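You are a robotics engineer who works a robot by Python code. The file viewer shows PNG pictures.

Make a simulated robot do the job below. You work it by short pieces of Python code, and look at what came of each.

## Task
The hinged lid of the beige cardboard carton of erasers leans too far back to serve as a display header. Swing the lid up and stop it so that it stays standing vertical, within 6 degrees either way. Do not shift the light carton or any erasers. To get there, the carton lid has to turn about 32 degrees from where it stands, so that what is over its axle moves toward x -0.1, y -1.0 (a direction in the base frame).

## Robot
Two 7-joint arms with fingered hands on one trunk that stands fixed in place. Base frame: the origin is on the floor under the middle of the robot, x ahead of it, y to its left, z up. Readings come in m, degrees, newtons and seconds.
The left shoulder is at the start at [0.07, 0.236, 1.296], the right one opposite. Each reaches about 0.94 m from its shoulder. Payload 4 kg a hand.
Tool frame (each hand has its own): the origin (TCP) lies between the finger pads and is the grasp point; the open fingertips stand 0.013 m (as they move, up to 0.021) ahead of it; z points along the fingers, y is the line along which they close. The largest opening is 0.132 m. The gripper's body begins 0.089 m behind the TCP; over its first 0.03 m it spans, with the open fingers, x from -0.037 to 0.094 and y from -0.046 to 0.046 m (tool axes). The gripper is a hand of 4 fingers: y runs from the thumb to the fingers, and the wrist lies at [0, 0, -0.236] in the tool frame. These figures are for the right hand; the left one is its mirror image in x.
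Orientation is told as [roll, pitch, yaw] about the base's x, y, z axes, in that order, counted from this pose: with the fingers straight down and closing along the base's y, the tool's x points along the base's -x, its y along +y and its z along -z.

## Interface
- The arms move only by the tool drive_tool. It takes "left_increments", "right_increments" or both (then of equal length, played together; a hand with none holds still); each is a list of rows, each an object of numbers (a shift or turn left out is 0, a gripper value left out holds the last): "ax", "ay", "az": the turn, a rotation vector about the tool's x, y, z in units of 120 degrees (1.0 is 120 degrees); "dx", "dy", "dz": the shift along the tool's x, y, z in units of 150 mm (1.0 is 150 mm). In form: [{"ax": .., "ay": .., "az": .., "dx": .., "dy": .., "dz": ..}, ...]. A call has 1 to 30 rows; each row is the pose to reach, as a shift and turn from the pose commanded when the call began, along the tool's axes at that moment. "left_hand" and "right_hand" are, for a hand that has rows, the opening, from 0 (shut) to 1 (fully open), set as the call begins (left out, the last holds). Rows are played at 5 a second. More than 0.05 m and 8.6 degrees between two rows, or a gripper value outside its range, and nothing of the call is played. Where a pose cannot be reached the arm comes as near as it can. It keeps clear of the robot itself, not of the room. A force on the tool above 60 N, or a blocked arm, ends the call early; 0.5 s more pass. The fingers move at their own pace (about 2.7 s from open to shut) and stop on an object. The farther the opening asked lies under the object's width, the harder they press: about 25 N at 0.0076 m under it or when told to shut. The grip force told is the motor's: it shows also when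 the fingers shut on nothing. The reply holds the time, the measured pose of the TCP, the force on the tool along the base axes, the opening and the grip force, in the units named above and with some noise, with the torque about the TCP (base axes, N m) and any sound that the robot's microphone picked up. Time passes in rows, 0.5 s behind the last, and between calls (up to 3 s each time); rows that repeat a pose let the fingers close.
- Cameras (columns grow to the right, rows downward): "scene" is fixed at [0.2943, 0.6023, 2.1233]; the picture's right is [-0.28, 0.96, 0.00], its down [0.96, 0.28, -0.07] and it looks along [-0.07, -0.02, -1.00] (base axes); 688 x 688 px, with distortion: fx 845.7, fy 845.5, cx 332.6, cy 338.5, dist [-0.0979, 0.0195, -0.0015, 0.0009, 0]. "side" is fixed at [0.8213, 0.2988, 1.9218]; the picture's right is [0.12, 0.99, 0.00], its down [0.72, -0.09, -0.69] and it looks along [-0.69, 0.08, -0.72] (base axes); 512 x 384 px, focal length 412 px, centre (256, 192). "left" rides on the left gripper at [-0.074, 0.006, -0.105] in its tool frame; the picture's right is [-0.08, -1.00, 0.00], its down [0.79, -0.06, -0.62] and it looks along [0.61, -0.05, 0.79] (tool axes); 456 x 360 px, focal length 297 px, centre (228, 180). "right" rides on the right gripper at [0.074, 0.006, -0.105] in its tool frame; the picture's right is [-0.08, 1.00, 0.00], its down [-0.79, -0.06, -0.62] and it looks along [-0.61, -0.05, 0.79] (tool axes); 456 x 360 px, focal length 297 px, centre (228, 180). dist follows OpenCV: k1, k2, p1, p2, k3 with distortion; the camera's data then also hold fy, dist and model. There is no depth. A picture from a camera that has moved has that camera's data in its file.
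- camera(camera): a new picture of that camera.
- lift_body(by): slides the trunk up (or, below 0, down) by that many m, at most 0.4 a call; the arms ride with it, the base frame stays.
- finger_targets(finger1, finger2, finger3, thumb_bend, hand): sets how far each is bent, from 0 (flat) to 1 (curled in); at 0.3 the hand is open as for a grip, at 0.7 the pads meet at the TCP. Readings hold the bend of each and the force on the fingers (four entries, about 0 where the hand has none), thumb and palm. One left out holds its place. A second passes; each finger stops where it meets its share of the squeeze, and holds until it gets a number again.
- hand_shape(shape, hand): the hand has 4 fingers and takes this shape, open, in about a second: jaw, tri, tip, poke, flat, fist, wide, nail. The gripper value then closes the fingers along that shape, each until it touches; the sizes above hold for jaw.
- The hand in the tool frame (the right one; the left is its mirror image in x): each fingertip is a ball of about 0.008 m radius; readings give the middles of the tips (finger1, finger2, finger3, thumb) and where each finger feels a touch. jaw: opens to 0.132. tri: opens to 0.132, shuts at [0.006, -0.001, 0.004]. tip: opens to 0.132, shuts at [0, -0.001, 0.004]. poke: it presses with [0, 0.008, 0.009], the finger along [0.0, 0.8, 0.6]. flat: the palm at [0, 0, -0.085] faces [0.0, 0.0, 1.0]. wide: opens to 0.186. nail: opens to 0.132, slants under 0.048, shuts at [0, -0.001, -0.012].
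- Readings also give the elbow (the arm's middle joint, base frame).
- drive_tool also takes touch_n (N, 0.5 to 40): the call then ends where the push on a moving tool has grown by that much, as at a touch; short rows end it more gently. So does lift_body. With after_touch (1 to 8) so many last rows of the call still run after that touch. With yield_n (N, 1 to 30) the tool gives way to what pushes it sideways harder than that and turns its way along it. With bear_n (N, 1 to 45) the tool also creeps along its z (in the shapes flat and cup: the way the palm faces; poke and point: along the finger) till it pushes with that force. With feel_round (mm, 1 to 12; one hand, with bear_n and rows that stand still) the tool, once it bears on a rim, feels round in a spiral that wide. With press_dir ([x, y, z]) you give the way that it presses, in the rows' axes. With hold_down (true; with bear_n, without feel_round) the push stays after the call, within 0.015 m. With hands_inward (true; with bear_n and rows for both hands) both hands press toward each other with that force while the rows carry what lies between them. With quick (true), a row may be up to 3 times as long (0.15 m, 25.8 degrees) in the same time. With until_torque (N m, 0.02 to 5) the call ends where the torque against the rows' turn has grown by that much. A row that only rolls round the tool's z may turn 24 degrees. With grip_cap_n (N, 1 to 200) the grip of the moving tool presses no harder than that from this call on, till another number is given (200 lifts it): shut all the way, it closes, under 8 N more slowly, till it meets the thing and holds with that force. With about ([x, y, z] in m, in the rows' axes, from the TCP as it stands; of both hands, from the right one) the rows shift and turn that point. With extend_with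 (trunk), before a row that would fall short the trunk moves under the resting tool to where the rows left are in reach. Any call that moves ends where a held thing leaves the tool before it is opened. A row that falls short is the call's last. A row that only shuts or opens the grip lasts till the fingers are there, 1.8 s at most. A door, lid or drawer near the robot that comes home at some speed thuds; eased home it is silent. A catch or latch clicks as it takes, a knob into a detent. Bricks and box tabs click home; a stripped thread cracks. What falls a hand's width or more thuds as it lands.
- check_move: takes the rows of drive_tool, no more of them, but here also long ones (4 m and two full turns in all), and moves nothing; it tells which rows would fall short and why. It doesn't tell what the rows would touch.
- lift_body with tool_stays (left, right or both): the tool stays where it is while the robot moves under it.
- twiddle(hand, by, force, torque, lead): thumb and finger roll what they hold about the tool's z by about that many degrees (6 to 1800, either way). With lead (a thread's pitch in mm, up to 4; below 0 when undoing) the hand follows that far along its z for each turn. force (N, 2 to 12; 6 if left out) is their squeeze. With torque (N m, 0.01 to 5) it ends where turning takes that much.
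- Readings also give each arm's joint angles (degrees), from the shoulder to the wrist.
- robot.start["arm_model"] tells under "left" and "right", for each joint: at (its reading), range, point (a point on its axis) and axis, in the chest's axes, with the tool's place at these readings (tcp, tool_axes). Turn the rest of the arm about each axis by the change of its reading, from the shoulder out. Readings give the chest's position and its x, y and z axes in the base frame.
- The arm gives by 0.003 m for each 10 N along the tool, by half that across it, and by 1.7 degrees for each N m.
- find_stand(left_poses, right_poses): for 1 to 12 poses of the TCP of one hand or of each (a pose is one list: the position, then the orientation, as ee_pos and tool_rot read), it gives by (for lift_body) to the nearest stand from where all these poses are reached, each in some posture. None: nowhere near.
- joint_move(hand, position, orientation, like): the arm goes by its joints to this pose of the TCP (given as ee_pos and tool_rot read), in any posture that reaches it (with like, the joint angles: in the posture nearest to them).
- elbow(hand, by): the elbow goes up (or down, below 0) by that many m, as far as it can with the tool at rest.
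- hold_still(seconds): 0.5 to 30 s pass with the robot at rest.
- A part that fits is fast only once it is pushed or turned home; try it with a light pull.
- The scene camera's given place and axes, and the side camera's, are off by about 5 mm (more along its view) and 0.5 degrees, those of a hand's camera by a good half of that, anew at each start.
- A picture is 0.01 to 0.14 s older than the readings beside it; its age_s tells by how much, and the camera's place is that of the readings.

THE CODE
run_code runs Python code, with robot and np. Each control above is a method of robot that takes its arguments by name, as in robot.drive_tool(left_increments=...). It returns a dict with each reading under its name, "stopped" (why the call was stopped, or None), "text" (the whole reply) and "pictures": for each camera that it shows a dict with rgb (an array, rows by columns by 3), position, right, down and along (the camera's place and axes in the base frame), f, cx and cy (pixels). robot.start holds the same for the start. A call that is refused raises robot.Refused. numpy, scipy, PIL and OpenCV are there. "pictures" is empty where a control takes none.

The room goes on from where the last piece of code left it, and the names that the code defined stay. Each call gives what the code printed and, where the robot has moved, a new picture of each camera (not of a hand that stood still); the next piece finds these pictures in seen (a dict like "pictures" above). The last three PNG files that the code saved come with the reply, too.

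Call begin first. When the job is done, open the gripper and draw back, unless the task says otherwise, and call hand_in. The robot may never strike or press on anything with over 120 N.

Request:
begin()

```text
The code runs in /workdir/runs/start0.
t: 0.0
left_ee_pos: [0.0773, 0.5431, 1.3123]
left_tool_rot: [-0.1, 0.1, 0.0]
left_ft_force: [-1.6, -0.6, 1.0]
left_wrist_torque: [0.0, -0.02, 0.04]
left_grip_width: 0.1317
left_finger_force: 0.0
left_shape: jaw
left_bend: [0.3, 0.3, 0.3, 0.3]
left_finger forces: [0.0, 0.1, 0.0, 0.0, 0.0, 0.0]
left_fingertips: [[-0.0221, 0.0741, 0.0052], [-0.0001, 0.0741, 0.0046], [0.0231, 0.0744, 0.0047], [-0.0005, -0.0761, 0.0039]]
left_joint angles: [145.2, 5.4, 49.6, 117.2, 78.7, 60.3, -150.5]
left_elbow: [0.2484, 0.2915, 1.5886]
right_ee_pos: [0.4109, 0.028, 1.3871]
right_tool_rot: [0.0, 0.0, 0.0]
right_ft_force: [0.6, 0.4, 1.1]
right_wrist_torque: [0.01, -0.01, 0.02]
right_grip_width: 0.1319
right_finger_force: 0.0
right_shape: jaw
right_bend: [0.3, 0.3, 0.3, 0.3]
right_finger forces: [0.0, 0.0, 0.0, 0.0, 0.0, 0.1]
right_fingertips: [[0.0228, 0.0736, 0.0049], [-0.0003, 0.0746, 0.0046], [-0.0227, 0.0737, 0.005], [-0.0002, -0.0752, 0.0037]]
right_joint angles: [161.9, -3.9, -119.3, 79.0, -83.7, 76.1, 66.3]
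right_elbow: [0.1905, -0.1821, 1.6208]
trunk travel left (down, up): [-0.775, 0.165]
chest position: [0.0034, 0.0013, 1.2948]
chest axes: [[1.0, 0.0, -0.0019], [0.0, 1.0, -0.0016], [0.0019, 0.0016, 1.0]]
at 0 s; pictures: scene, right, left, side
```

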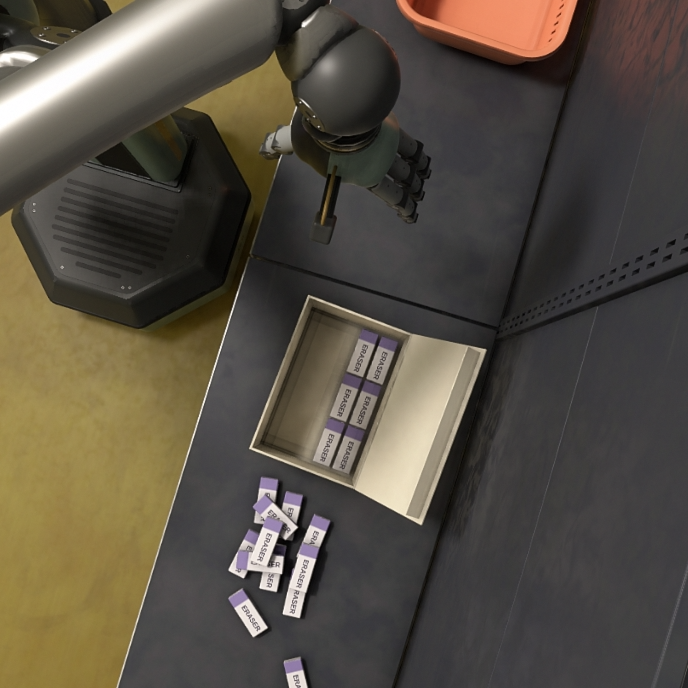

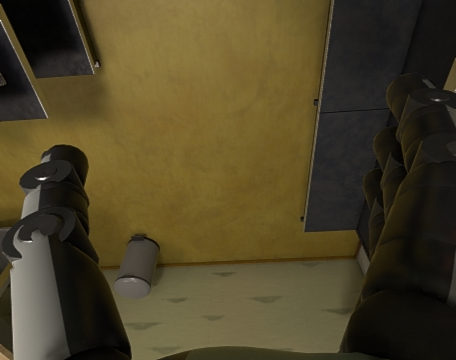

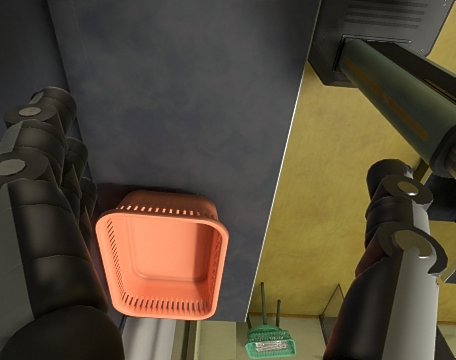

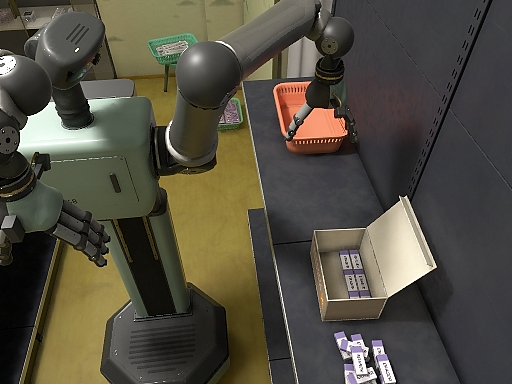

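```python
import numpy as np, cv2
from PIL import Image
S=robot.start
print(S.keys())
for k,p in S['pictures'].items():
    print(k,{a:(b if a!='rgb' else b.shape) for a,b in p.items()})
print(S['arm_model'])
def crop(p,box,s,name):
    im=Image.fromarray(p['rgb']).crop(box)
    im=im.resize((im.width*s,im.height*s),Image.BICUBIC); im.save(name)
crop(S['pictures']['scene'],(230,270,510,550),4,'a.png')
crop(S['pictures']['side'],(290,180,450,340),7,'b.png')
```

```text
dict_keys(['stopped', 'text', 't', 'left_ee_pos', 'left_tool_rot', 'left_ft_force', 'left_wrist_torque', 'left_grip_width', 'left_finger_force', 'left_shape', 'left_bend', 'left_finger forces', 'left_fingertips', 'left_joint angles', 'left_elbow', 'right_ee_pos', 'right_tool_rot', 'right_ft_force', 'right_wrist_torque', 'right_grip_width', 'right_finger_force', 'right_shape', 'right_bend', 'right_finger forces', 'right_fingertips', 'right_joint angles', 'right_elbow', 'trunk travel left (down, up)', 'chest position', 'chest axes', 'pictures', 'arm_model'])
scene {'position': array([0.2943, 0.6023, 2.1233]), 'right': array([-0.2848,  0.9586,  0.    ]), 'down': array([ 0.956 ,  0.2841, -0.073 ]), 'along': array([-0.07  , -0.0208, -0.9973]), 'f': 845.7, 'cx': 332.6, 'cy': 338.5, 'fy': 845.5, 'dist': array([-0.0979,  0.0195, -0.0015,  0.0009,  0.    ]), 'model': 'radial', 'age_s': 0.023, 'rgb': (688, 688, 3)}
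right {'position': array([0.335 , 0.0331, 1.4939]), 'right': array([7.75e-02, 9.97e-01, 4.00e-04]), 'down': array([ 0.786 , -0.0613,  0.6151]), 'along': array([ 0.6133, -0.0474, -0.7885]), 'f': 296.7, 'cx': 228.0, 'cy': 180.0, 'age_s': 0.038, 'rgb': (360, 456, 3)}
left {'position': array([0.1525, 0.5495, 1.4173]), 'right': array([ 0.0769, -0.9971,  0.0029]), 'down': array([-0.7843, -0.0587,  0.6175]), 'along': array([-0.6155, -0.0498, -0.7865]), 'f': 296.7, 'cx': 228.0, 'cy': 180.0, 'age_s': 0.022, 'rgb': (360, 456, 3)}
side {'position': array([0.8213, 0.2988, 1.9218]), 'right': array([0.1199, 0.9928, 0.    ]), 'down': array([ 0.7152, -0.0863, -0.6936]), 'along': array([-0.6886,  0.0831, -0.7204]), 'f': 411.5, 'cx': 256.0, 'cy': 192.0, 'age_s': 0.043, 'rgb': (384, 512, 3)}
{'left': {'at': [145.16, 5.44, 49.59, 117.24, 78.73, 60.28, -150.5], 'range': [[-66.0, 170.0], [-23.0, 147.0], [-147.0, 147.0], [2.0, 144.0], [-84.0, 84.0], [-115.0, 115.0], [-172.0, 172.0]], 'point': [[0.0675, 0.1602, 0.0007], [0.0675, 0.2335, 0.0008], [0.1266, 0.2432, 0.086], [0.2465, 0.2897, 0.2948], [0.0384, 0.4799, 0.2947], [0.072, 0.5393, 0.256], [0.0722, 0.5394, 0.201]], 'axis': [[0.0, -1.0, -0.0016], [-0.8218, -0.0009, 0.5697], [-0.5672, -0.0935, -0.8183], [-0.5907, -0.6461, 0.4833], [-0.2416, -0.4299, -0.87], [-0.8705, 0.4922, -0.0015], [-0.0028, -0.002, 1.0]], 'slides': [False, False, False, False, False, False, False], 'tcp': [0.0727, 0.5398, 0.0196], 'tool_axes': [[-1.0, -0.0002, -0.0028], [-0.0002, 1.0, 0.002], [0.0028, 0.002, -1.0]]}, 'right': {'at': [161.94, -3.95, -119.27, 79.03, -83.74, 76.1, 66.28], 'range': [[-66.0, 170.0], [-23.0, 147.0], [-147.0, 147.0], [2.0, 144.0], [-84.0, 84.0], [-115.0, 115.0], [-172.0, 172.0]], 'point': [[0.0675, -0.1643, 0.0001], [0.0675, -0.2376, 0.0], [0.0995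, -0.2305, 0.0989], [0.1883, -0.1868, 0.3233], [0.3344, 0.0531, 0.3476], [0.4042, 0.0225, 0.3288], [0.4043, 0.0227, 0.2738]], 'axis': [[0.0, -1.0, -0.0016], [0.9513, 0.0005, -0.3082], [0.3075, 0.0673, 0.9492], [-0.8403, 0.4873, 0.2376], [0.2169, -0.0996, 0.9711], [0.4024, 0.9155, 0.004], [0.0031, 0.003, -1.0]], 'slides': [False, False, False, False, False, False, False], 'tcp': [0.4049, 0.0232, 0.0925], 'tool_axes': [[-1.0, 0.0002, -0.0031], [0.0002, 1.0, 0.003], [0.0031, 0.003, -1.0]]}}
at 0 s; pictures: a.png, b.png
```

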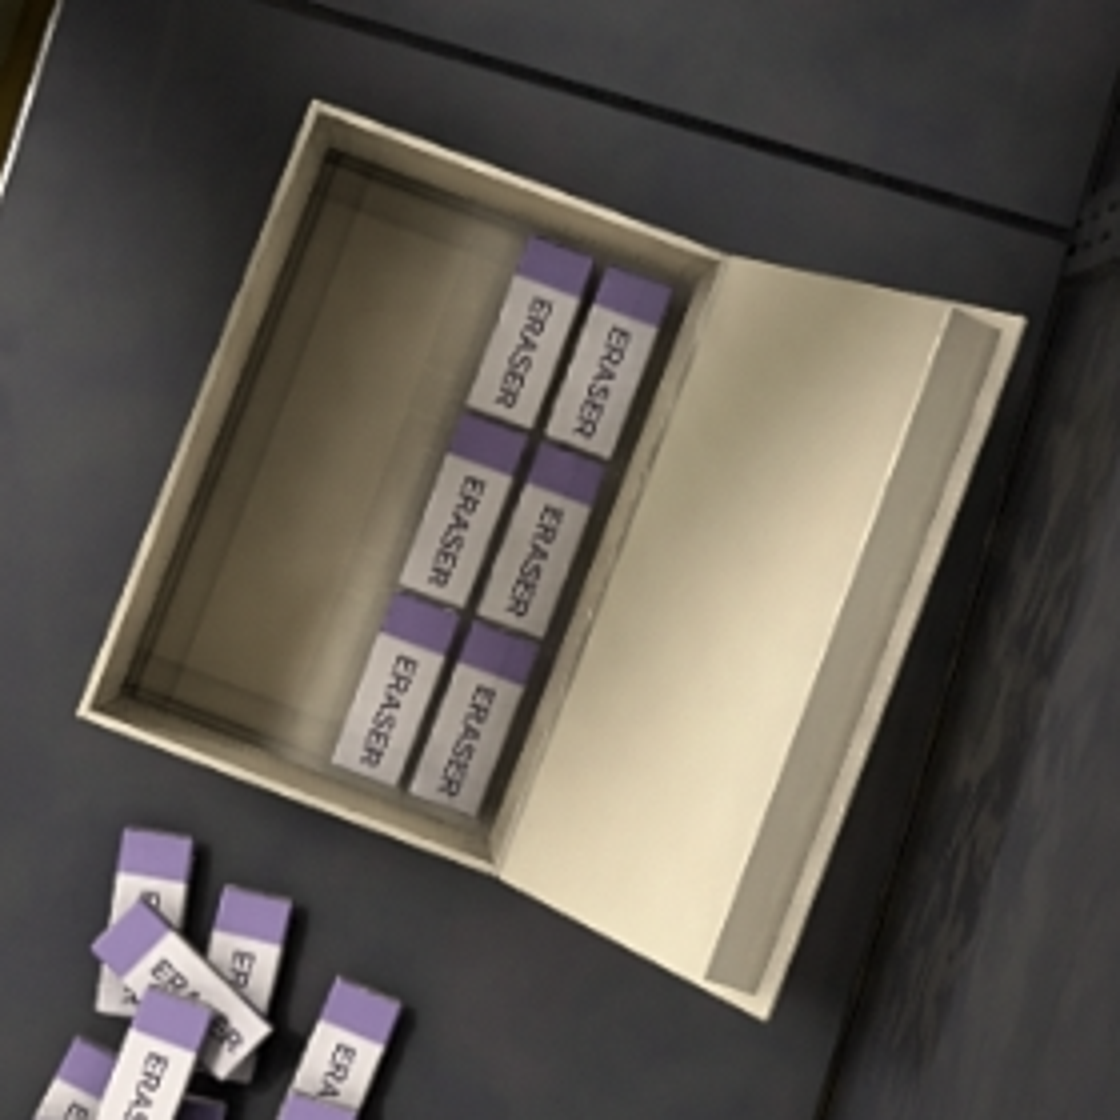

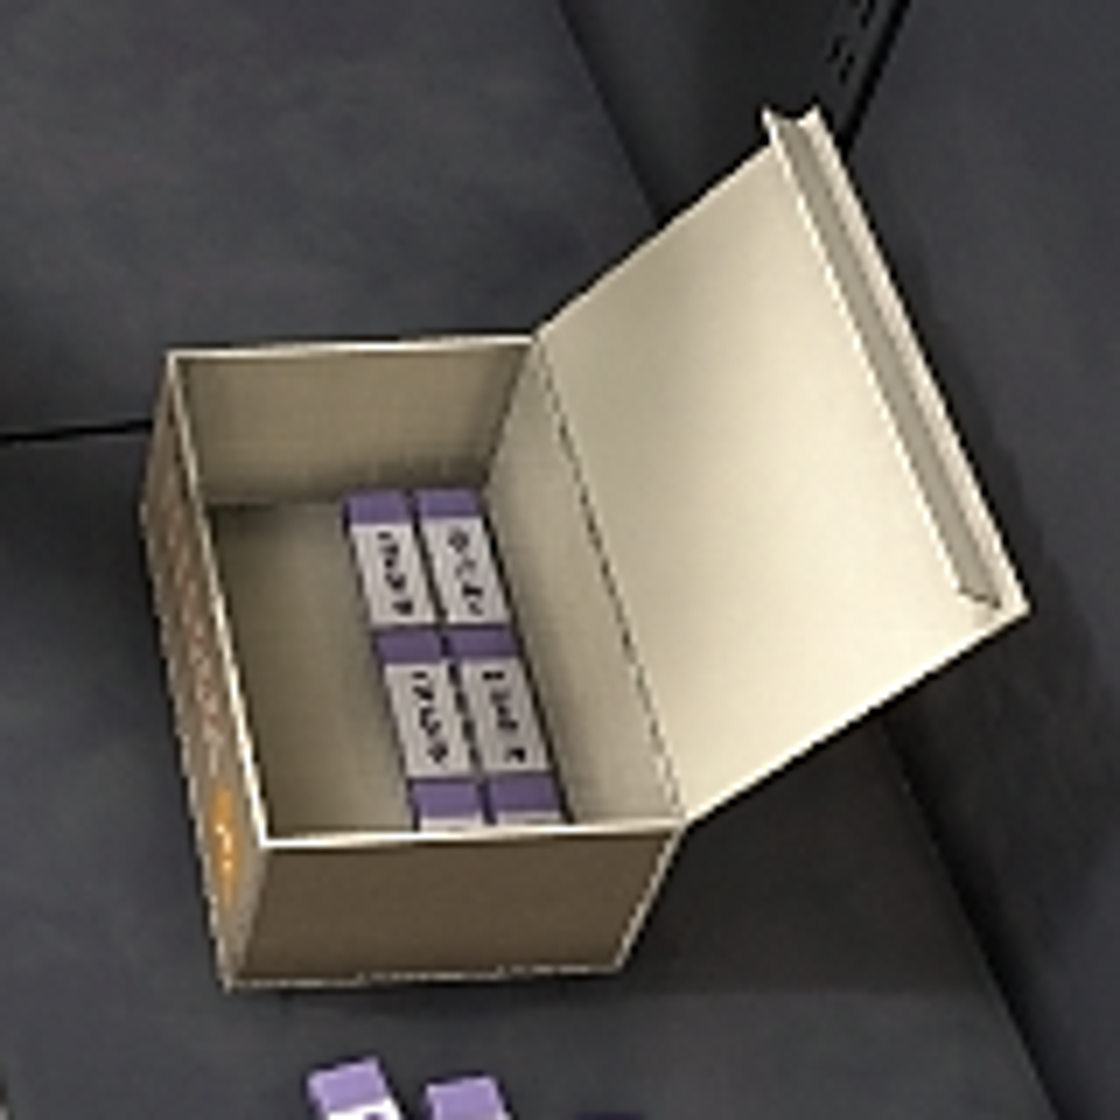

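```python
from scipy.spatial.transform import Rotation as Rot
np.set_printoptions(precision=4,suppress=True)
def ray(p,u,v):
    K=np.array([[p['f'],0,p['cx']],[0,p.get('fy',p['f']),p['cy']],[0,0,1]])
    d=p.get('dist',np.zeros(5))
    x,y=cv2.undistortPoints(np.array([[[u,v]]],float),K,np.array(d,float))[0,0]
    r=x*np.array(p['right'])+y*np.array(p['down'])+np.array(p['along'])
    return np.array(p['position']),r/np.linalg.norm(r)
def proj(p,X):
    X=np.atleast_2d(X)-np.array(p['position'])
    c=np.c_[X@p['right'],X@p['down'],X@p['along']]
    K=np.array([[p['f'],0,p['cx']],[0,p.get('fy',p['f']),p['cy']],[0,0,1]])
    return cv2.projectPoints(c,np.zeros(3),np.zeros(3),K,np.array(p.get('dist',np.zeros(5)),float))[0][:,0]
def tri(rs):
    A=np.zeros((3,3));b=np.zeros(3)
    for o,d in rs:
        M=np.eye(3)-np.outer(d,d);A+=M;b+=M@o
    X=np.linalg.solve(A,b)
    return X,[np.linalg.norm(np.cross(X-o,d)) for o,d in rs]
P0=S['pictures']
pts={'A':((314,100),(168,354)),'B':((79,714),(266,846)),'C':((724,256),(537,337)),'D':((497,876),(685,822)),'E':((1026,318),(817,108)),'F':((767,1021),(1029,607)),'G':((952,308),(766,112)),'H':((706,980),(961,594))}
W={}
for k,(a,b) in pts.items():
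    X,e=tri([ray(P0['scene'],230+a[0]/4,270+a[1]/4),ray(P0['side'],290+b[0]/7,180+b[1]/7)])
    W[k]=X;print(k,X,np.round(e,4))
for a,b in ['AB','CD','EF','AC','BD','CE','DF','EG','FH']:
    d=W[b]-W[a];print(a,b,d,np.linalg.norm(d),np.degrees(np.arctan2(np.hypot(d[0],d[1]),d[2])),np.degrees(np.arctan2(d[1],d[0])))
# bottom corners
for k,uv,top in [('Bb',(226,990),'B'),('Db',(622,968),'D')]:
    o,d=ray(P0['side'],290+uv[0]/7,180+uv[1]/7)
    X,e=tri([(o,d),(W[top],np.array([0,0,1.]))]);print(k,X,e)
Image.fromarray(P0['side']['rgb']).resize((1536,1152),Image.BICUBIC).save('a.png')
Image.fromarray(P0['scene']['rgb']).resize((1376,1376),Image.BICUBIC).save('b.png')
```

```text
A [0.1757 0.5327 1.0803] [0.0042 0.0042]
B [0.3784 0.5189 1.0821] [0.0032 0.0032]
C [0.1869 0.6688 1.0846] [0.0033 0.0033]
D [0.3884 0.6551 1.0858] [0.0038 0.0038]
E [0.1913 0.744  1.2033] [0.0043 0.0043]
F [0.3941 0.7296 1.2045] [0.0038 0.0038]
G [0.1949 0.7232 1.2078] [0.0043 0.0043]
H [0.3881 0.7106 1.2059] [0.0037 0.0037]
A B [ 0.2027 -0.0138  0.0017] 0.20314358768707946 89.50768576938628 -3.885253694134496
C D [ 0.2014 -0.0137  0.0012] 0.20192062189893492 89.67190174826014 -3.899280571255742
E F [ 0.2028 -0.0144  0.0012] 0.2033346484421824 89.66205424489442 -4.060710047842674
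A C [0.0112 0.1361 0.0042] 0.13666829687517112 88.21883481485102 85.30517081449378
B D [0.01   0.1362 0.0037] 0.13659005795120124 88.46507954227573 85.81626312752206
C E [0.0043 0.0752 0.1187] 0.14060700574583485 32.377783129358846 86.69693299117334
D F [0.0057 0.0745 0.1188] 0.14033673794331264 32.17035082802701 85.61801614960527
E G [ 0.0036 -0.0208  0.0044] 0.02156002101741945 78.10597565389139 -80.04344333182654
F H [-0.006  -0.019   0.0013] 0.019916743658203517 86.19594004375179 -107.5187943827422
Bb [0.3774 0.5169 0.9822] [np.float64(0.00222303902061474), np.float64(0.0022230390206146697)]
Db [0.3875 0.654  0.9856] [np.float64(0.0013911658002079535), np.float64(0.0013911658002080528)]
at 0 s; pictures: a.png, b.png
```

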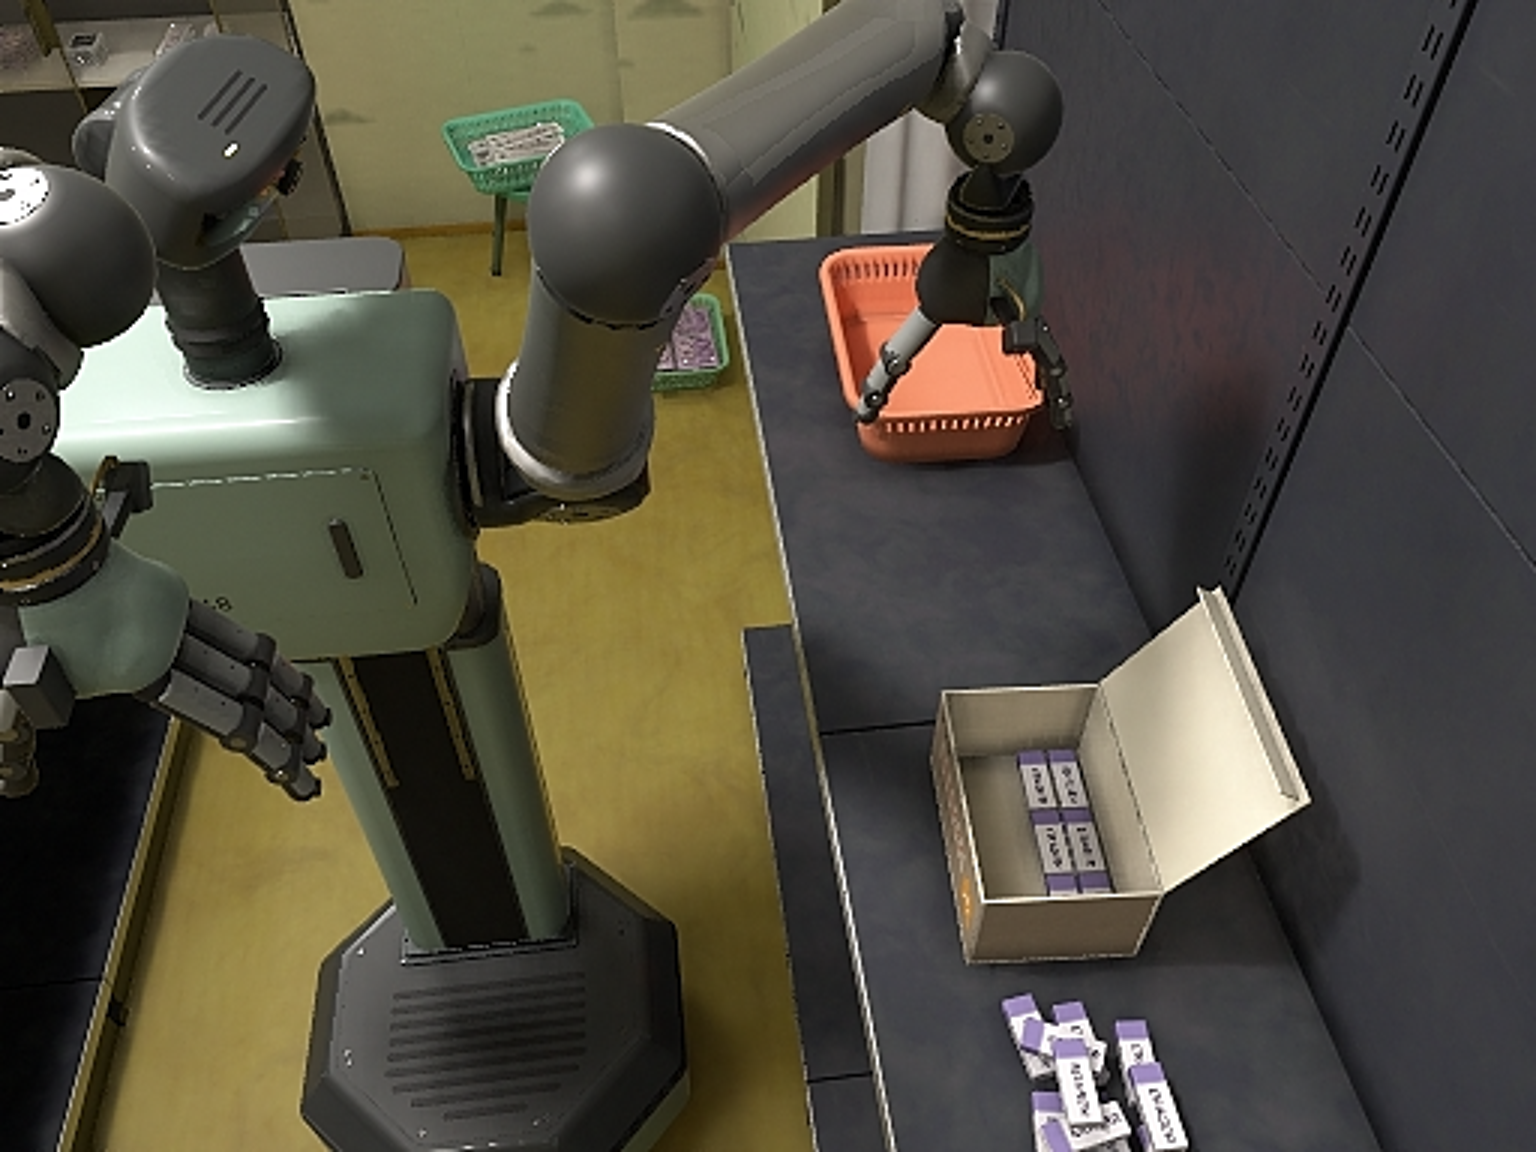

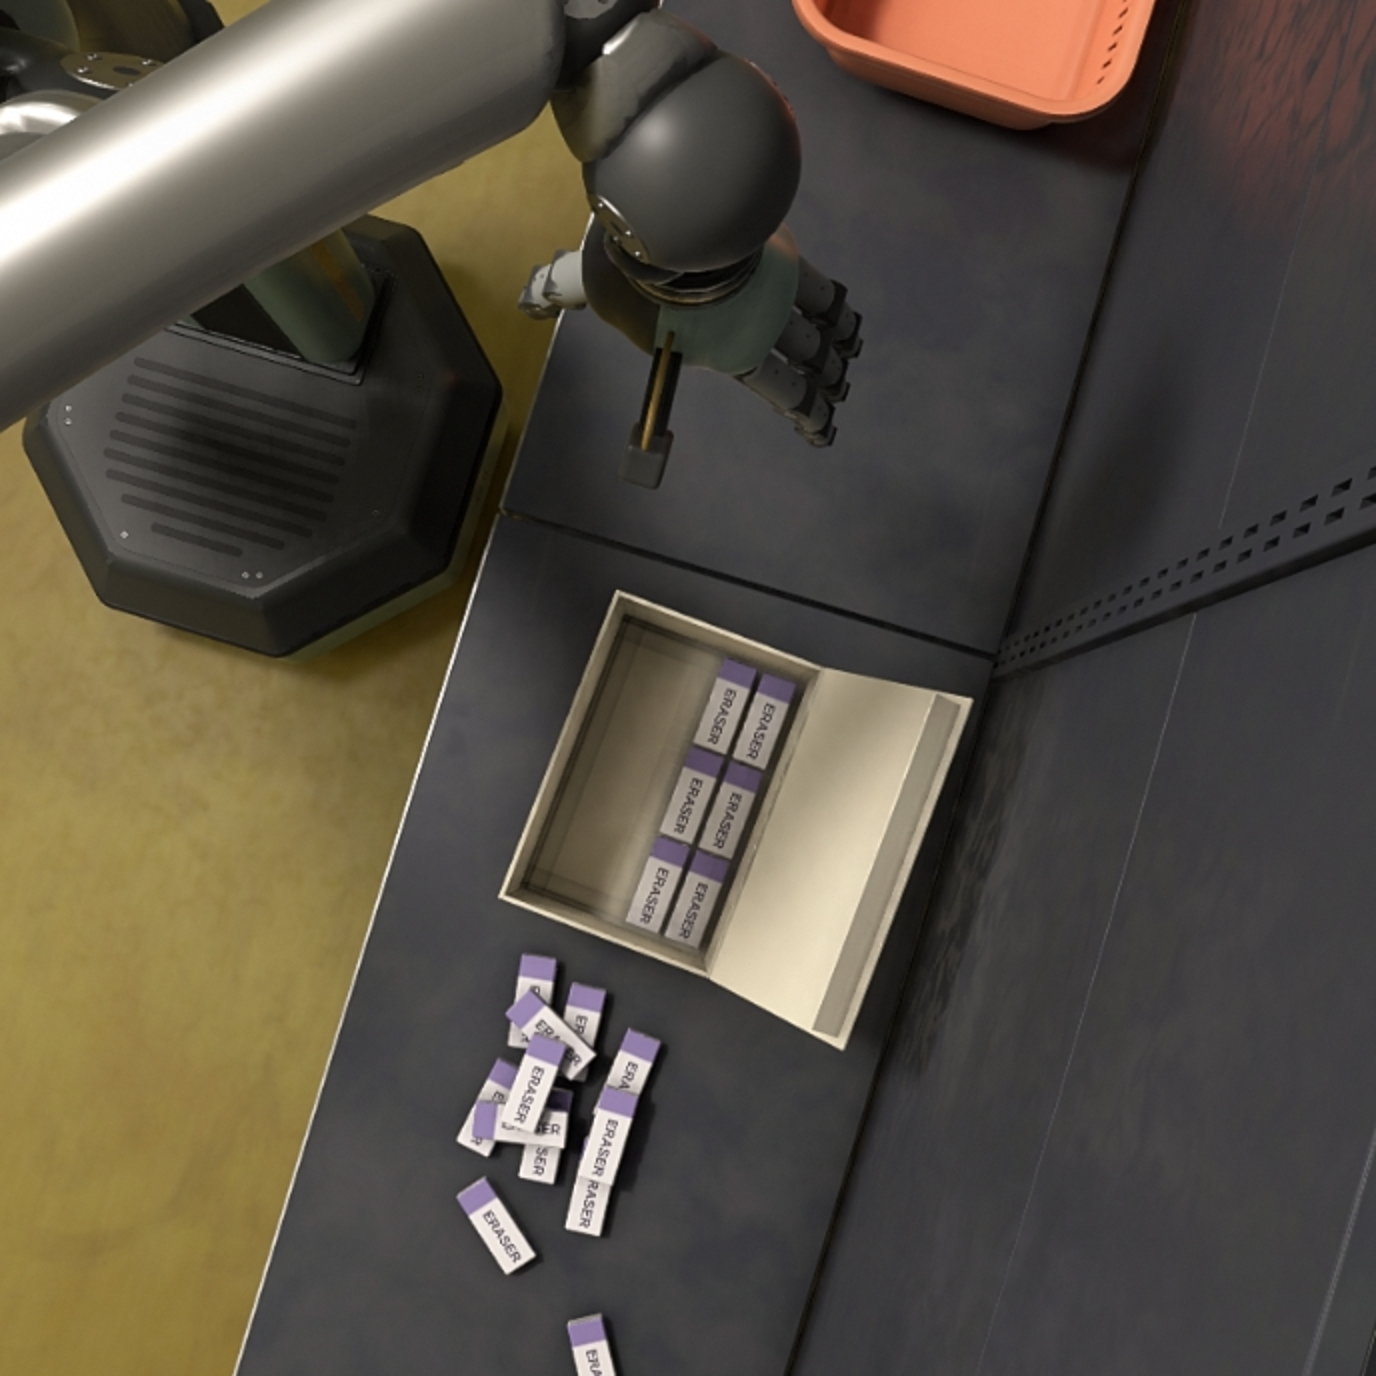

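```python
def onz(p,u,v,z):
    o,d=ray(p,u,v);return o+d*(z-o[2])/d[2]
for uv in [(1135,190),(1020,580),(880,1070),(790,1370)]:
    print('wall scene',onz(P0['scene'],uv[0]/2,uv[1]/2,0.984))
for uv in [(1080,480),(1150,635),(1280,930),(1380,1148)]:
    print('wall side',onz(P0['side'],uv[0]/3,uv[1]/3,0.984))
for uv in [(500,515),(237,1370)]:
    print('front scene',onz(P0['scene'],uv[0]/2,uv[1]/2,0.984))
for uv in [(795,625),(888,1148)]:
    print('front side',onz(P0['side'],uv[0]/3,uv[1]/3,0.984))
R0=np.diag([-1.,1,-1])
def Rof(rpy): return Rot.from_euler('xyz',rpy,degrees=True).as_matrix()@R0
def pose(r,h='left'): return np.array(r[h+'_ee_pos']),Rof(r[h+'_tool_rot'])
def show(r,h='left'):
    print('stopped',r['stopped'],'t',r['t'])
    for k in ['ee_pos','tool_rot','ft_force','grip_width','bend','finger forces','fingertips','joint angles','elbow']:
        print(' ',k,r.get(h+'_'+k))
    for l in r['text'].split('\n'):
        if any(w in l.lower() for w in ['sound','touch','short','heard']): print('  >>',l)
r=robot.hand_shape(shape='poke',hand='left');print(r['text'])
p=robot.camera(camera='side')['pictures']['side']
crop(p,(260,40,400,180),7,'a.png')
```

```text
wall scene [-0.2068  0.7963  0.984 ]
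wall scene [0.0821 0.7913 0.984 ]
wall scene [0.4263 0.7913 0.984 ]
wall scene [0.6356 0.7904 0.984 ]
wall side [-0.1833  0.7782  0.984 ]
wall side [0.053  0.7794 0.984 ]
wall side [0.3788 0.7784 0.984 ]
wall side [0.5532 0.7807 0.984 ]
front scene [0.1403 0.4391 0.984 ]
front scene [0.7442 0.4357 0.984 ]
front side [-0.0032  0.4259  0.984 ]
front side [0.5102 0.4245 0.984 ]
t: 1.6
left_ee_pos: [0.077, 0.5429, 1.3125]
left_tool_rot: [-0.1, 0.1, 0.0]
left_ft_force: [-0.5, 0.5, 0.0]
left_wrist_torque: [0.01, 0.03, 0.01]
left_grip_width: 0.0002
left_finger_force: 0.1
left_shape: poke
left_bend: [0.81, 0.79, 0.81, 0.88]
left_finger forces: [0.0, 0.0, 0.0, 0.0, 0.0, 0.1]
left_fingertips: [[-0.0228, 0.0095, -0.0321], [-0.0001, 0.0104, -0.0297], [0.0232, 0.0097, -0.0326], [-0.0007, 0.004, 0.0042]]
left_joint angles: [145.2, 5.5, 49.6, 117.2, 78.7, 60.4, -150.5]
left_elbow: [0.2484, 0.2915, 1.5886]
right_ee_pos: [0.4107, 0.0278, 1.387]
right_tool_rot: [-0.1, 0.1, 0.0]
right_ft_force: [-0.2, 0.4, -0.2]
right_wrist_torque: [-0.01, -0.02, 0.02]
right_grip_width: 0.1319
right_finger_force: 0.1
right_shape: jaw
right_bend: [0.3, 0.3, 0.3, 0.3]
right_finger forces: [0.0, 0.1, 0.0, 0.0, 0.0, 0.0]
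right_fingertips: [[0.0228, 0.0736, 0.0049], [-0.0003, 0.0746, 0.0046], [-0.0227, 0.0737, 0.005], [-0.0002, -0.0752, 0.0037]]
right_joint angles: [162.0, -4.0, -119.4, 79.0, -83.8, 76.3, 66.1]
right_elbow: [0.1905, -0.1821, 1.6208]
trunk travel left (down, up): [-0.775, 0.165]
chest position: [0.0034, 0.0013, 1.2948]
chest axes: [[1.0, 0.0, -0.0019], [0.0, 1.0, -0.0015], [0.0019, 0.0015, 1.0]]
at 2 s; pictures: scene, left, side, a.png
```

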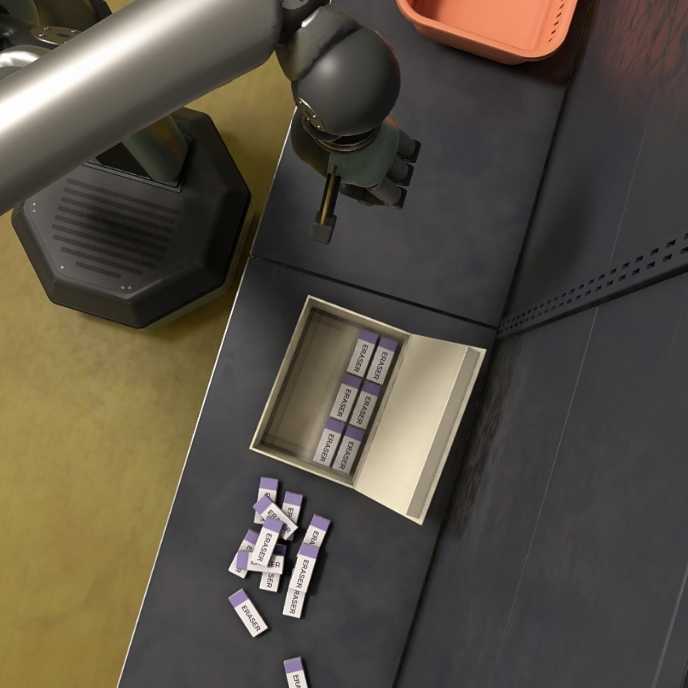

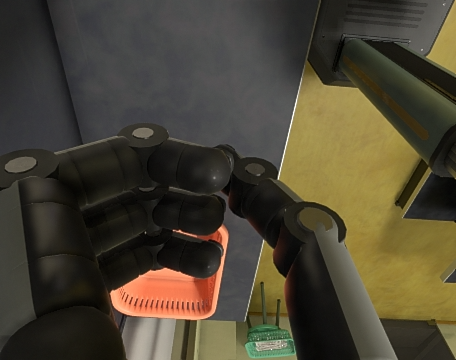

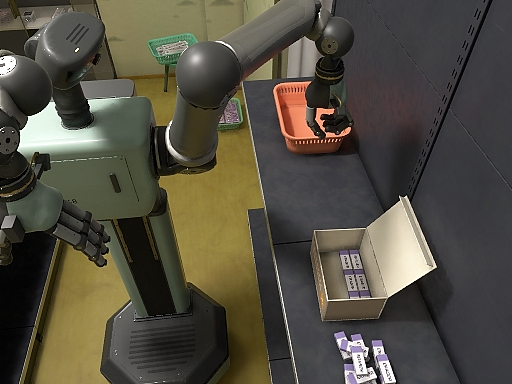

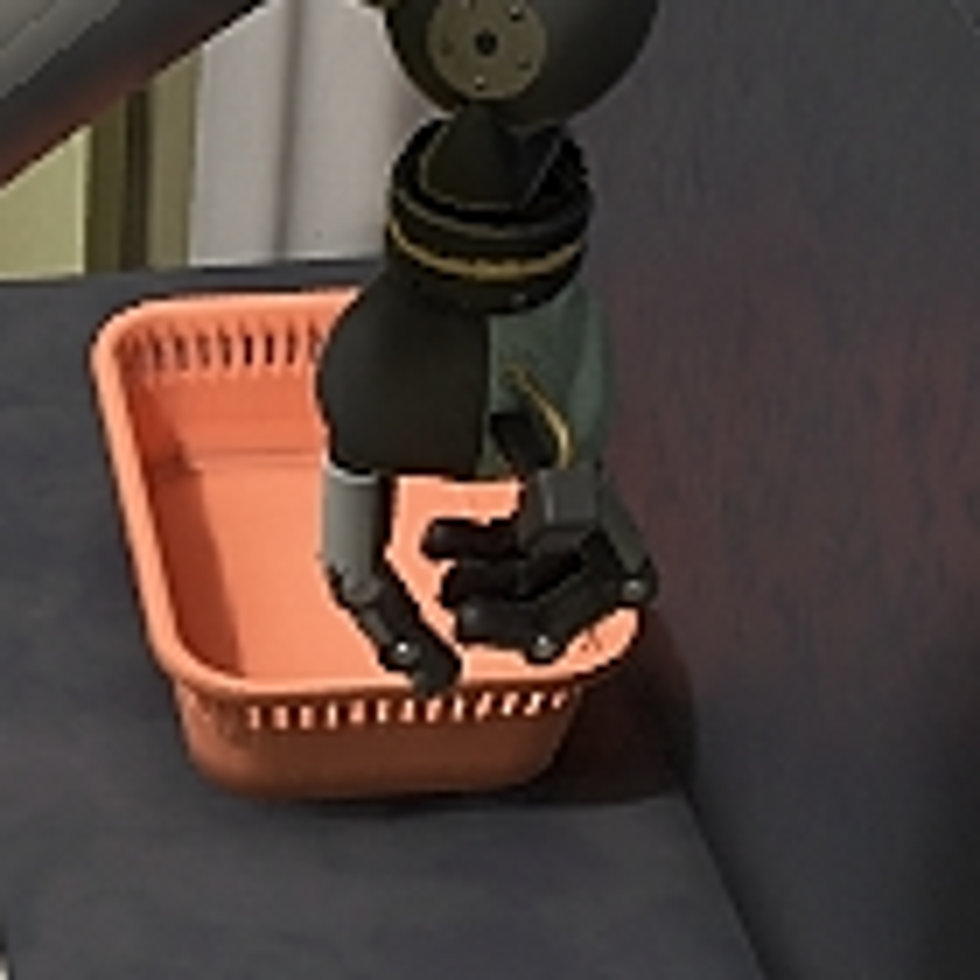

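```python
r=robot.hand_shape(shape='jaw',hand='left');show(r)
ims=[]
for b in [0.45,0.55,0.65]:
    r=robot.finger_targets(finger1=b,finger2=b,finger3=b,thumb_bend=0.25,hand='left');show(r)
    p=robot.camera(camera='side')['pictures']['side']
    q=robot.camera(camera='left')['pictures']['left']
    a=Image.fromarray(p['rgb']).crop((280,70,370,160)).resize((456,456),Image.BICUBIC)
    ims.append(np.vstack([np.array(a),q['rgb']]))
im=np.hstack(ims); im=(255*(im/255.)**0.6).astype(np.uint8)
Image.fromarray(im).save('a.png')
```

```text
stopped None t 2.5
  ee_pos [0.077, 0.543, 1.3124]
  tool_rot [-0.1, 0.1, 0.0]
  ft_force [0.2, -0.7, -0.2]
  grip_width 0.1293
  bend [0.33, 0.33, 0.33, 0.31]
  finger forces [0.0, 0.1, 0.1, 0.1, 0.0, 0.0]
  fingertips [[-0.0233, 0.0693, 0.0051], [0.0002, 0.0693, 0.0056], [0.0236, 0.0693, 0.0055], [-0.0003, -0.0693, 0.0063]]
  joint angles [145.2, 5.5, 49.6, 117.2, 78.7, 60.4, -150.5]
  elbow [0.2484, 0.2915, 1.5886]
stopped None t 4.4
  ee_pos [0.0767, 0.5413, 1.3129]
  tool_rot [-0.1, 0.1, 0.0]
  ft_force [0.3, -0.3, -0.2]
  grip_width 0.1173
  bend [0.45, 0.45, 0.45, 0.32]
  finger forces [0.1, 0.0, 0.0, 0.0, 0.1, 0.0]
  fingertips [[-0.023, 0.0501, 0.0048], [-0.0003, 0.0497, 0.005], [0.0233, 0.0492, 0.0054], [-0.0002, -0.0817, 0.0014]]
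  joint angles [145.1, 5.4, 49.3, 117.4, 78.7, 60.4, -150.8]
  elbow [0.2484, 0.2915, 1.5886]
stopped None t 5.3
  ee_pos [0.0768, 0.5412, 1.3129]
  tool_rot [-0.1, 0.1, 0.0]
  ft_force [-0.3, 0.3, 0.6]
  grip_width 0.1023
  bend [0.55, 0.55, 0.55, 0.3]
  finger forces [0.0, 0.0, 0.0, 0.0, 0.0, 0.0]
  fingertips [[-0.0225, 0.0331, 0.0054], [0.0003, 0.0333, 0.0053], [0.0232, 0.033, 0.0049], [0.0001, -0.0824, 0.0005]]
  joint angles [145.1, 5.4, 49.3, 117.4, 78.7, 60.5, -150.8]
  elbow [0.2484, 0.2915, 1.5886]
stopped None t 6.2
  ee_pos [0.0768, 0.5412, 1.3129]
  tool_rot [-0.1, 0.1, 0.0]
  ft_force [-0.1, -0.3, 0.2]
  grip_width 0.0886
  bend [0.65, 0.65, 0.65, 0.3]
  finger forces [0.0, 0.0, 0.0, 0.0, 0.0, 0.0]
  fingertips [[-0.0234, 0.017, 0.005], [-0.0003, 0.0169, 0.0042], [0.0231, 0.0165, 0.0049], [0.0004, -0.0845, 0.0003]]
  joint angles [145.1, 5.4, 49.3, 117.4, 78.7, 60.5, -150.8]
  elbow [0.2484, 0.2915, 1.5886]
at 6 s; pictures: scene, left, side, a.png
```

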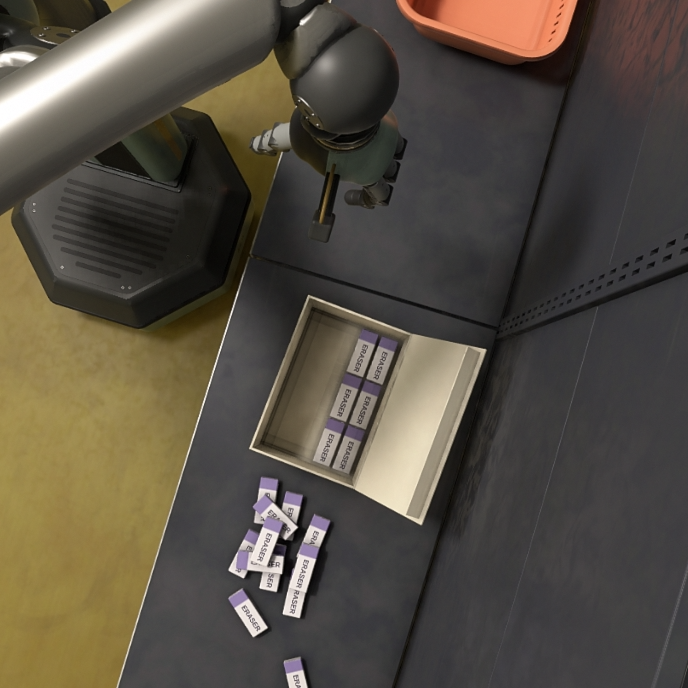

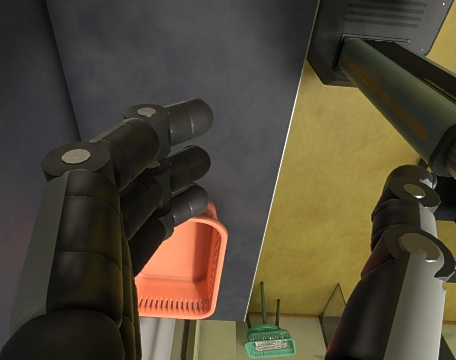

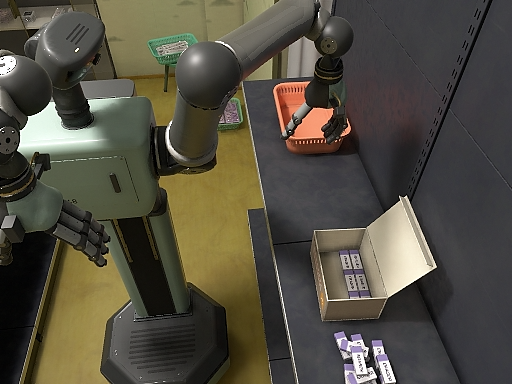

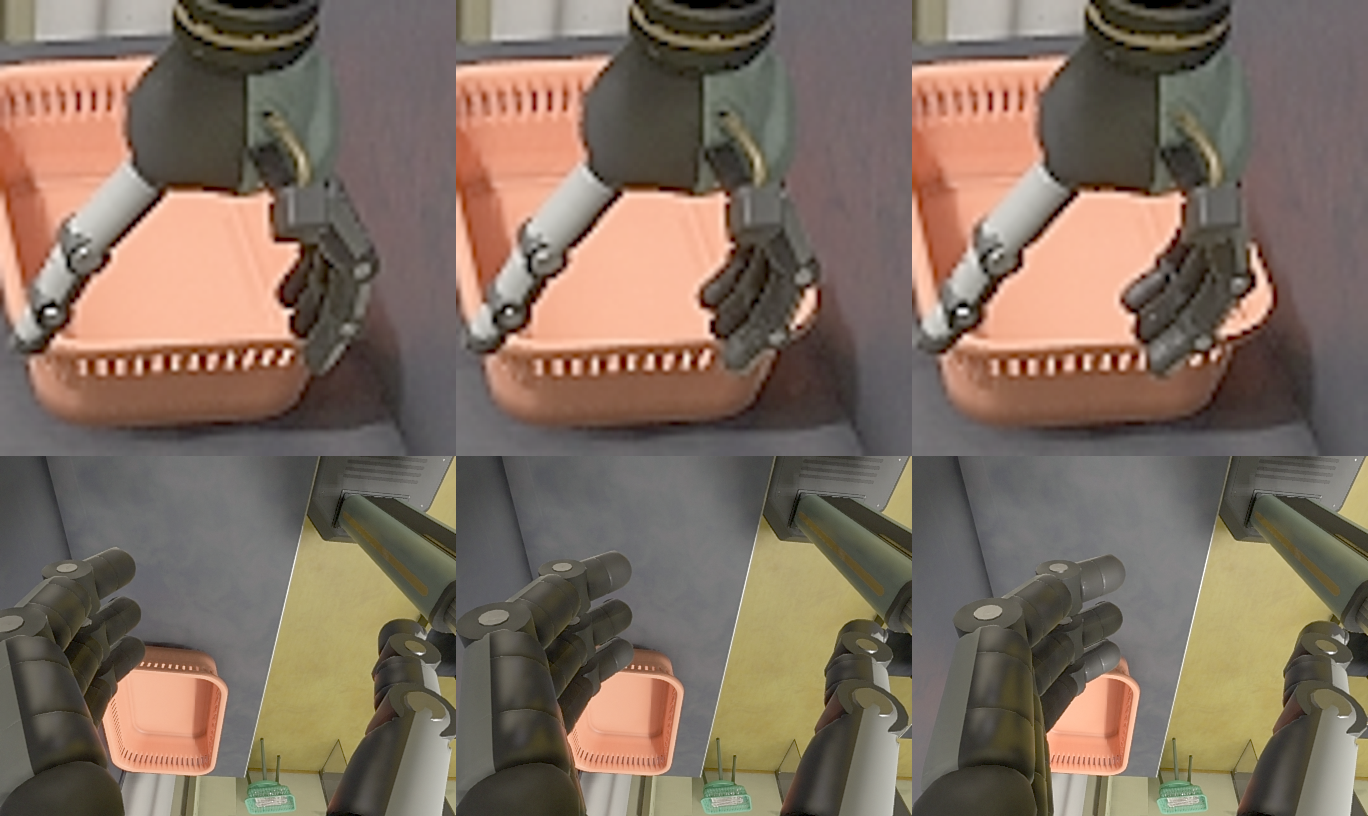

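```python
camL=dict(position=np.array([-0.074,0.006,-0.105]),f=296.7,cx=228.,cy=180.)
q=seen['left'];pp,RR=pose(r)
for k in ['right','down','along']: camL[k]=RR.T@q[k]
camL['position']=RR.T@(q['position']-pp);print(camL)
for b,l in [(0.45,[(66,112),(8,167)]),(0.55,[(106,112),(41,162)]),(0.65,[(146,112),(75,156)])]:
    for uv in l:
        o,d=ray(camL,*uv);print(b,o+d*(-0.033-o[0])/d[0])
last=r
def rows_to(p0,Ra,targets):
    out=[]
    for p,R in targets:
        d=Ra.T@(p-p0)/0.15; a=Rot.from_matrix(Ra.T@R).as_rotvec(degrees=True)/120
        out.append(dict(dx=float(d[0]),dy=float(d[1]),dz=float(d[2]),ax=float(a[0]),ay=float(a[1]),az=float(a[2])))
    return out
def line(p0,Ra,p1,R1,step=0.02,astep=4):
    rv=Rot.from_matrix(Ra.T@R1).as_rotvec()
    n=int(max(1,np.ceil(np.linalg.norm(p1-p0)/step),np.ceil(np.degrees(np.linalg.norm(rv))/astep)))
    return [(p0+(p1-p0)*i/n,Ra@Rot.from_rotvec(rv*i/n).as_matrix()) for i in range(1,n+1)]
cmd=pose(r)
def go(p1,R1,step=0.02,astep=4,check=False,hold=1,**kw):
    global cmd,last
    T=line(*cmd,np.array(p1,float),R1,step,astep);T+= [T[-1]]*hold
    rows=rows_to(*cmd,T)
    if check: return robot.check_move(left_increments=rows)
    r=robot.drive_tool(left_increments=rows,**kw);last=r
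    cmd=T[-1] if r['stopped'] is None else pose(r)
    return r
print(go([0.42,0.64,1.33],Rof([0,0,-4]),check=True)['text'])
print(go([0.29,0.69,1.2],Rof([12,0,-4]),check=True)['text'])
print(go([0.29,0.61,1.2],Rof([12,0,-4]),check=True)['text'])
```

```text
{'position': array([-0.0743,  0.0062, -0.105 ]), 'f': 296.7, 'cx': 228.0, 'cy': 180.0, 'right': array([-0.0792, -0.9969, -0.0013]), 'down': array([ 0.7848, -0.0616, -0.6167]), 'along': array([ 0.6147, -0.0498,  0.7873])}
0.45 [-0.033   0.0502 -0.0247]
0.45 [-0.033   0.051  -0.0523]
0.55 [-0.033   0.0393 -0.0229]
0.55 [-0.033   0.0452 -0.0498]
0.65 [-0.033   0.0279 -0.021 ]
0.65 [-0.033   0.039  -0.0466]
every row is in reach
left fingertips at the last pose, as now bent (base frame): [[0.444, 0.657, 1.327], [0.421, 0.658, 1.327], [0.398, 0.66, 1.327], [0.414, 0.558, 1.331]]
every row is in reach
left fingertips at the last pose, as now bent (base frame): [[0.314, 0.708, 1.2], [0.291, 0.709, 1.2], [0.268, 0.711, 1.2], [0.284, 0.61, 1.184]]
every row is in reach
left fingertips at the last pose, as now bent (base frame): [[0.314, 0.628, 1.2], [0.291, 0.629, 1.2], [0.268, 0.631, 1.2], [0.284, 0.53, 1.184]]
at 6 s; pictures: scene, side
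```

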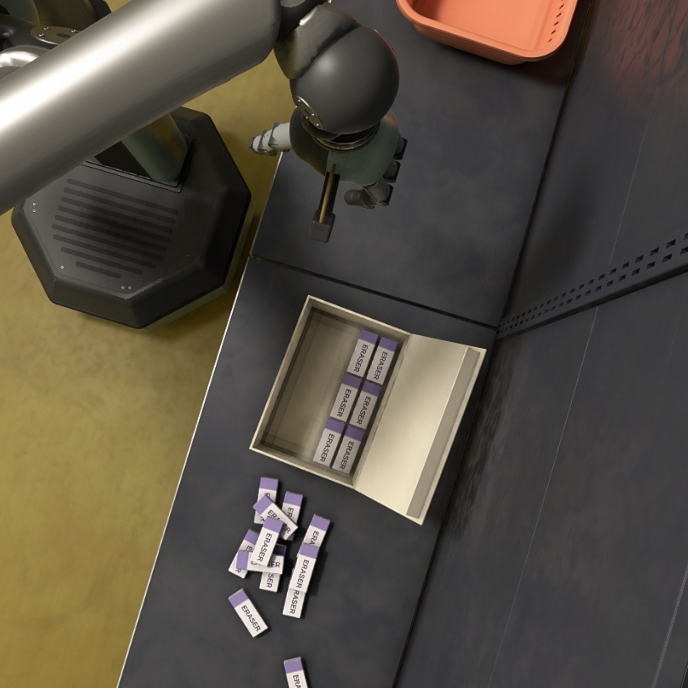

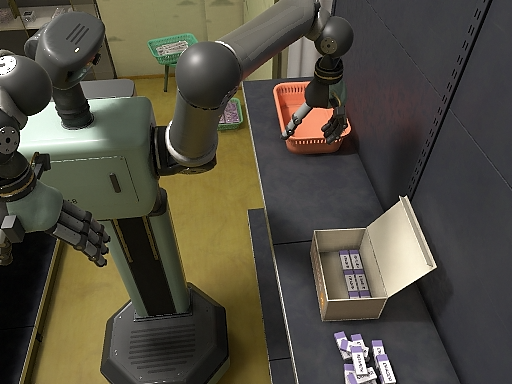

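```python
views=[]
def snap(tag):
    pics={c:robot.camera(camera=c)['pictures'][c] for c in ['left','side','scene']}
    views.append((tag,last,pics));return pics
r=robot.finger_targets(finger1=0.3,finger2=0.3,finger3=0.3,thumb_bend=0.25,hand='left')
r=go([0.42,0.63,1.33],Rof([0,0,-4]),step=0.02,hold=2);show(r)
pics=snap('v1')
def big(p,name,s=3,g=0.8,marks=None,box=None):
    im=(255*(p['rgb']/255.)**g).astype(np.uint8)
    x0=y0=0
    if box: x0,y0=box[:2]; im=im[box[1]:box[3],box[0]:box[2]]
    im=cv2.resize(im,None,fx=s,fy=s,interpolation=cv2.INTER_CUBIC)
    if marks is not None:
        for u,v in proj(p,np.array(marks)):
            cv2.circle(im,(int((u-x0)*s),int((v-y0)*s)),3,(255,0,0),-1)
    Image.fromarray(im).save(name)
big(pics['left'],'a.png',marks=list(W.values()))
```

```text
stopped None t 12.0
  ee_pos [0.4197, 0.6314, 1.3326]
  tool_rot [0.1, 0.1, -3.9]
  ft_force [-0.3, 1.0, -0.3]
  grip_width 0.1428
  bend [0.29, 0.3, 0.29, 0.25]
  finger forces [0.1, 0.0, 0.0, 0.1, 0.0, 0.0]
  fingertips [[-0.0227, 0.0746, 0.0052], [-0.0003, 0.0737, 0.0044], [0.0233, 0.0757, 0.0051], [-0.0003, -0.0808, 0.0013]]
  joint angles [157.1, 20.2, 118.9, 66.8, 64.1, 78.0, -92.8]
  elbow [0.2044, 0.3795, 1.5795]
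at 12 s; pictures: scene, left, side, a.png
```

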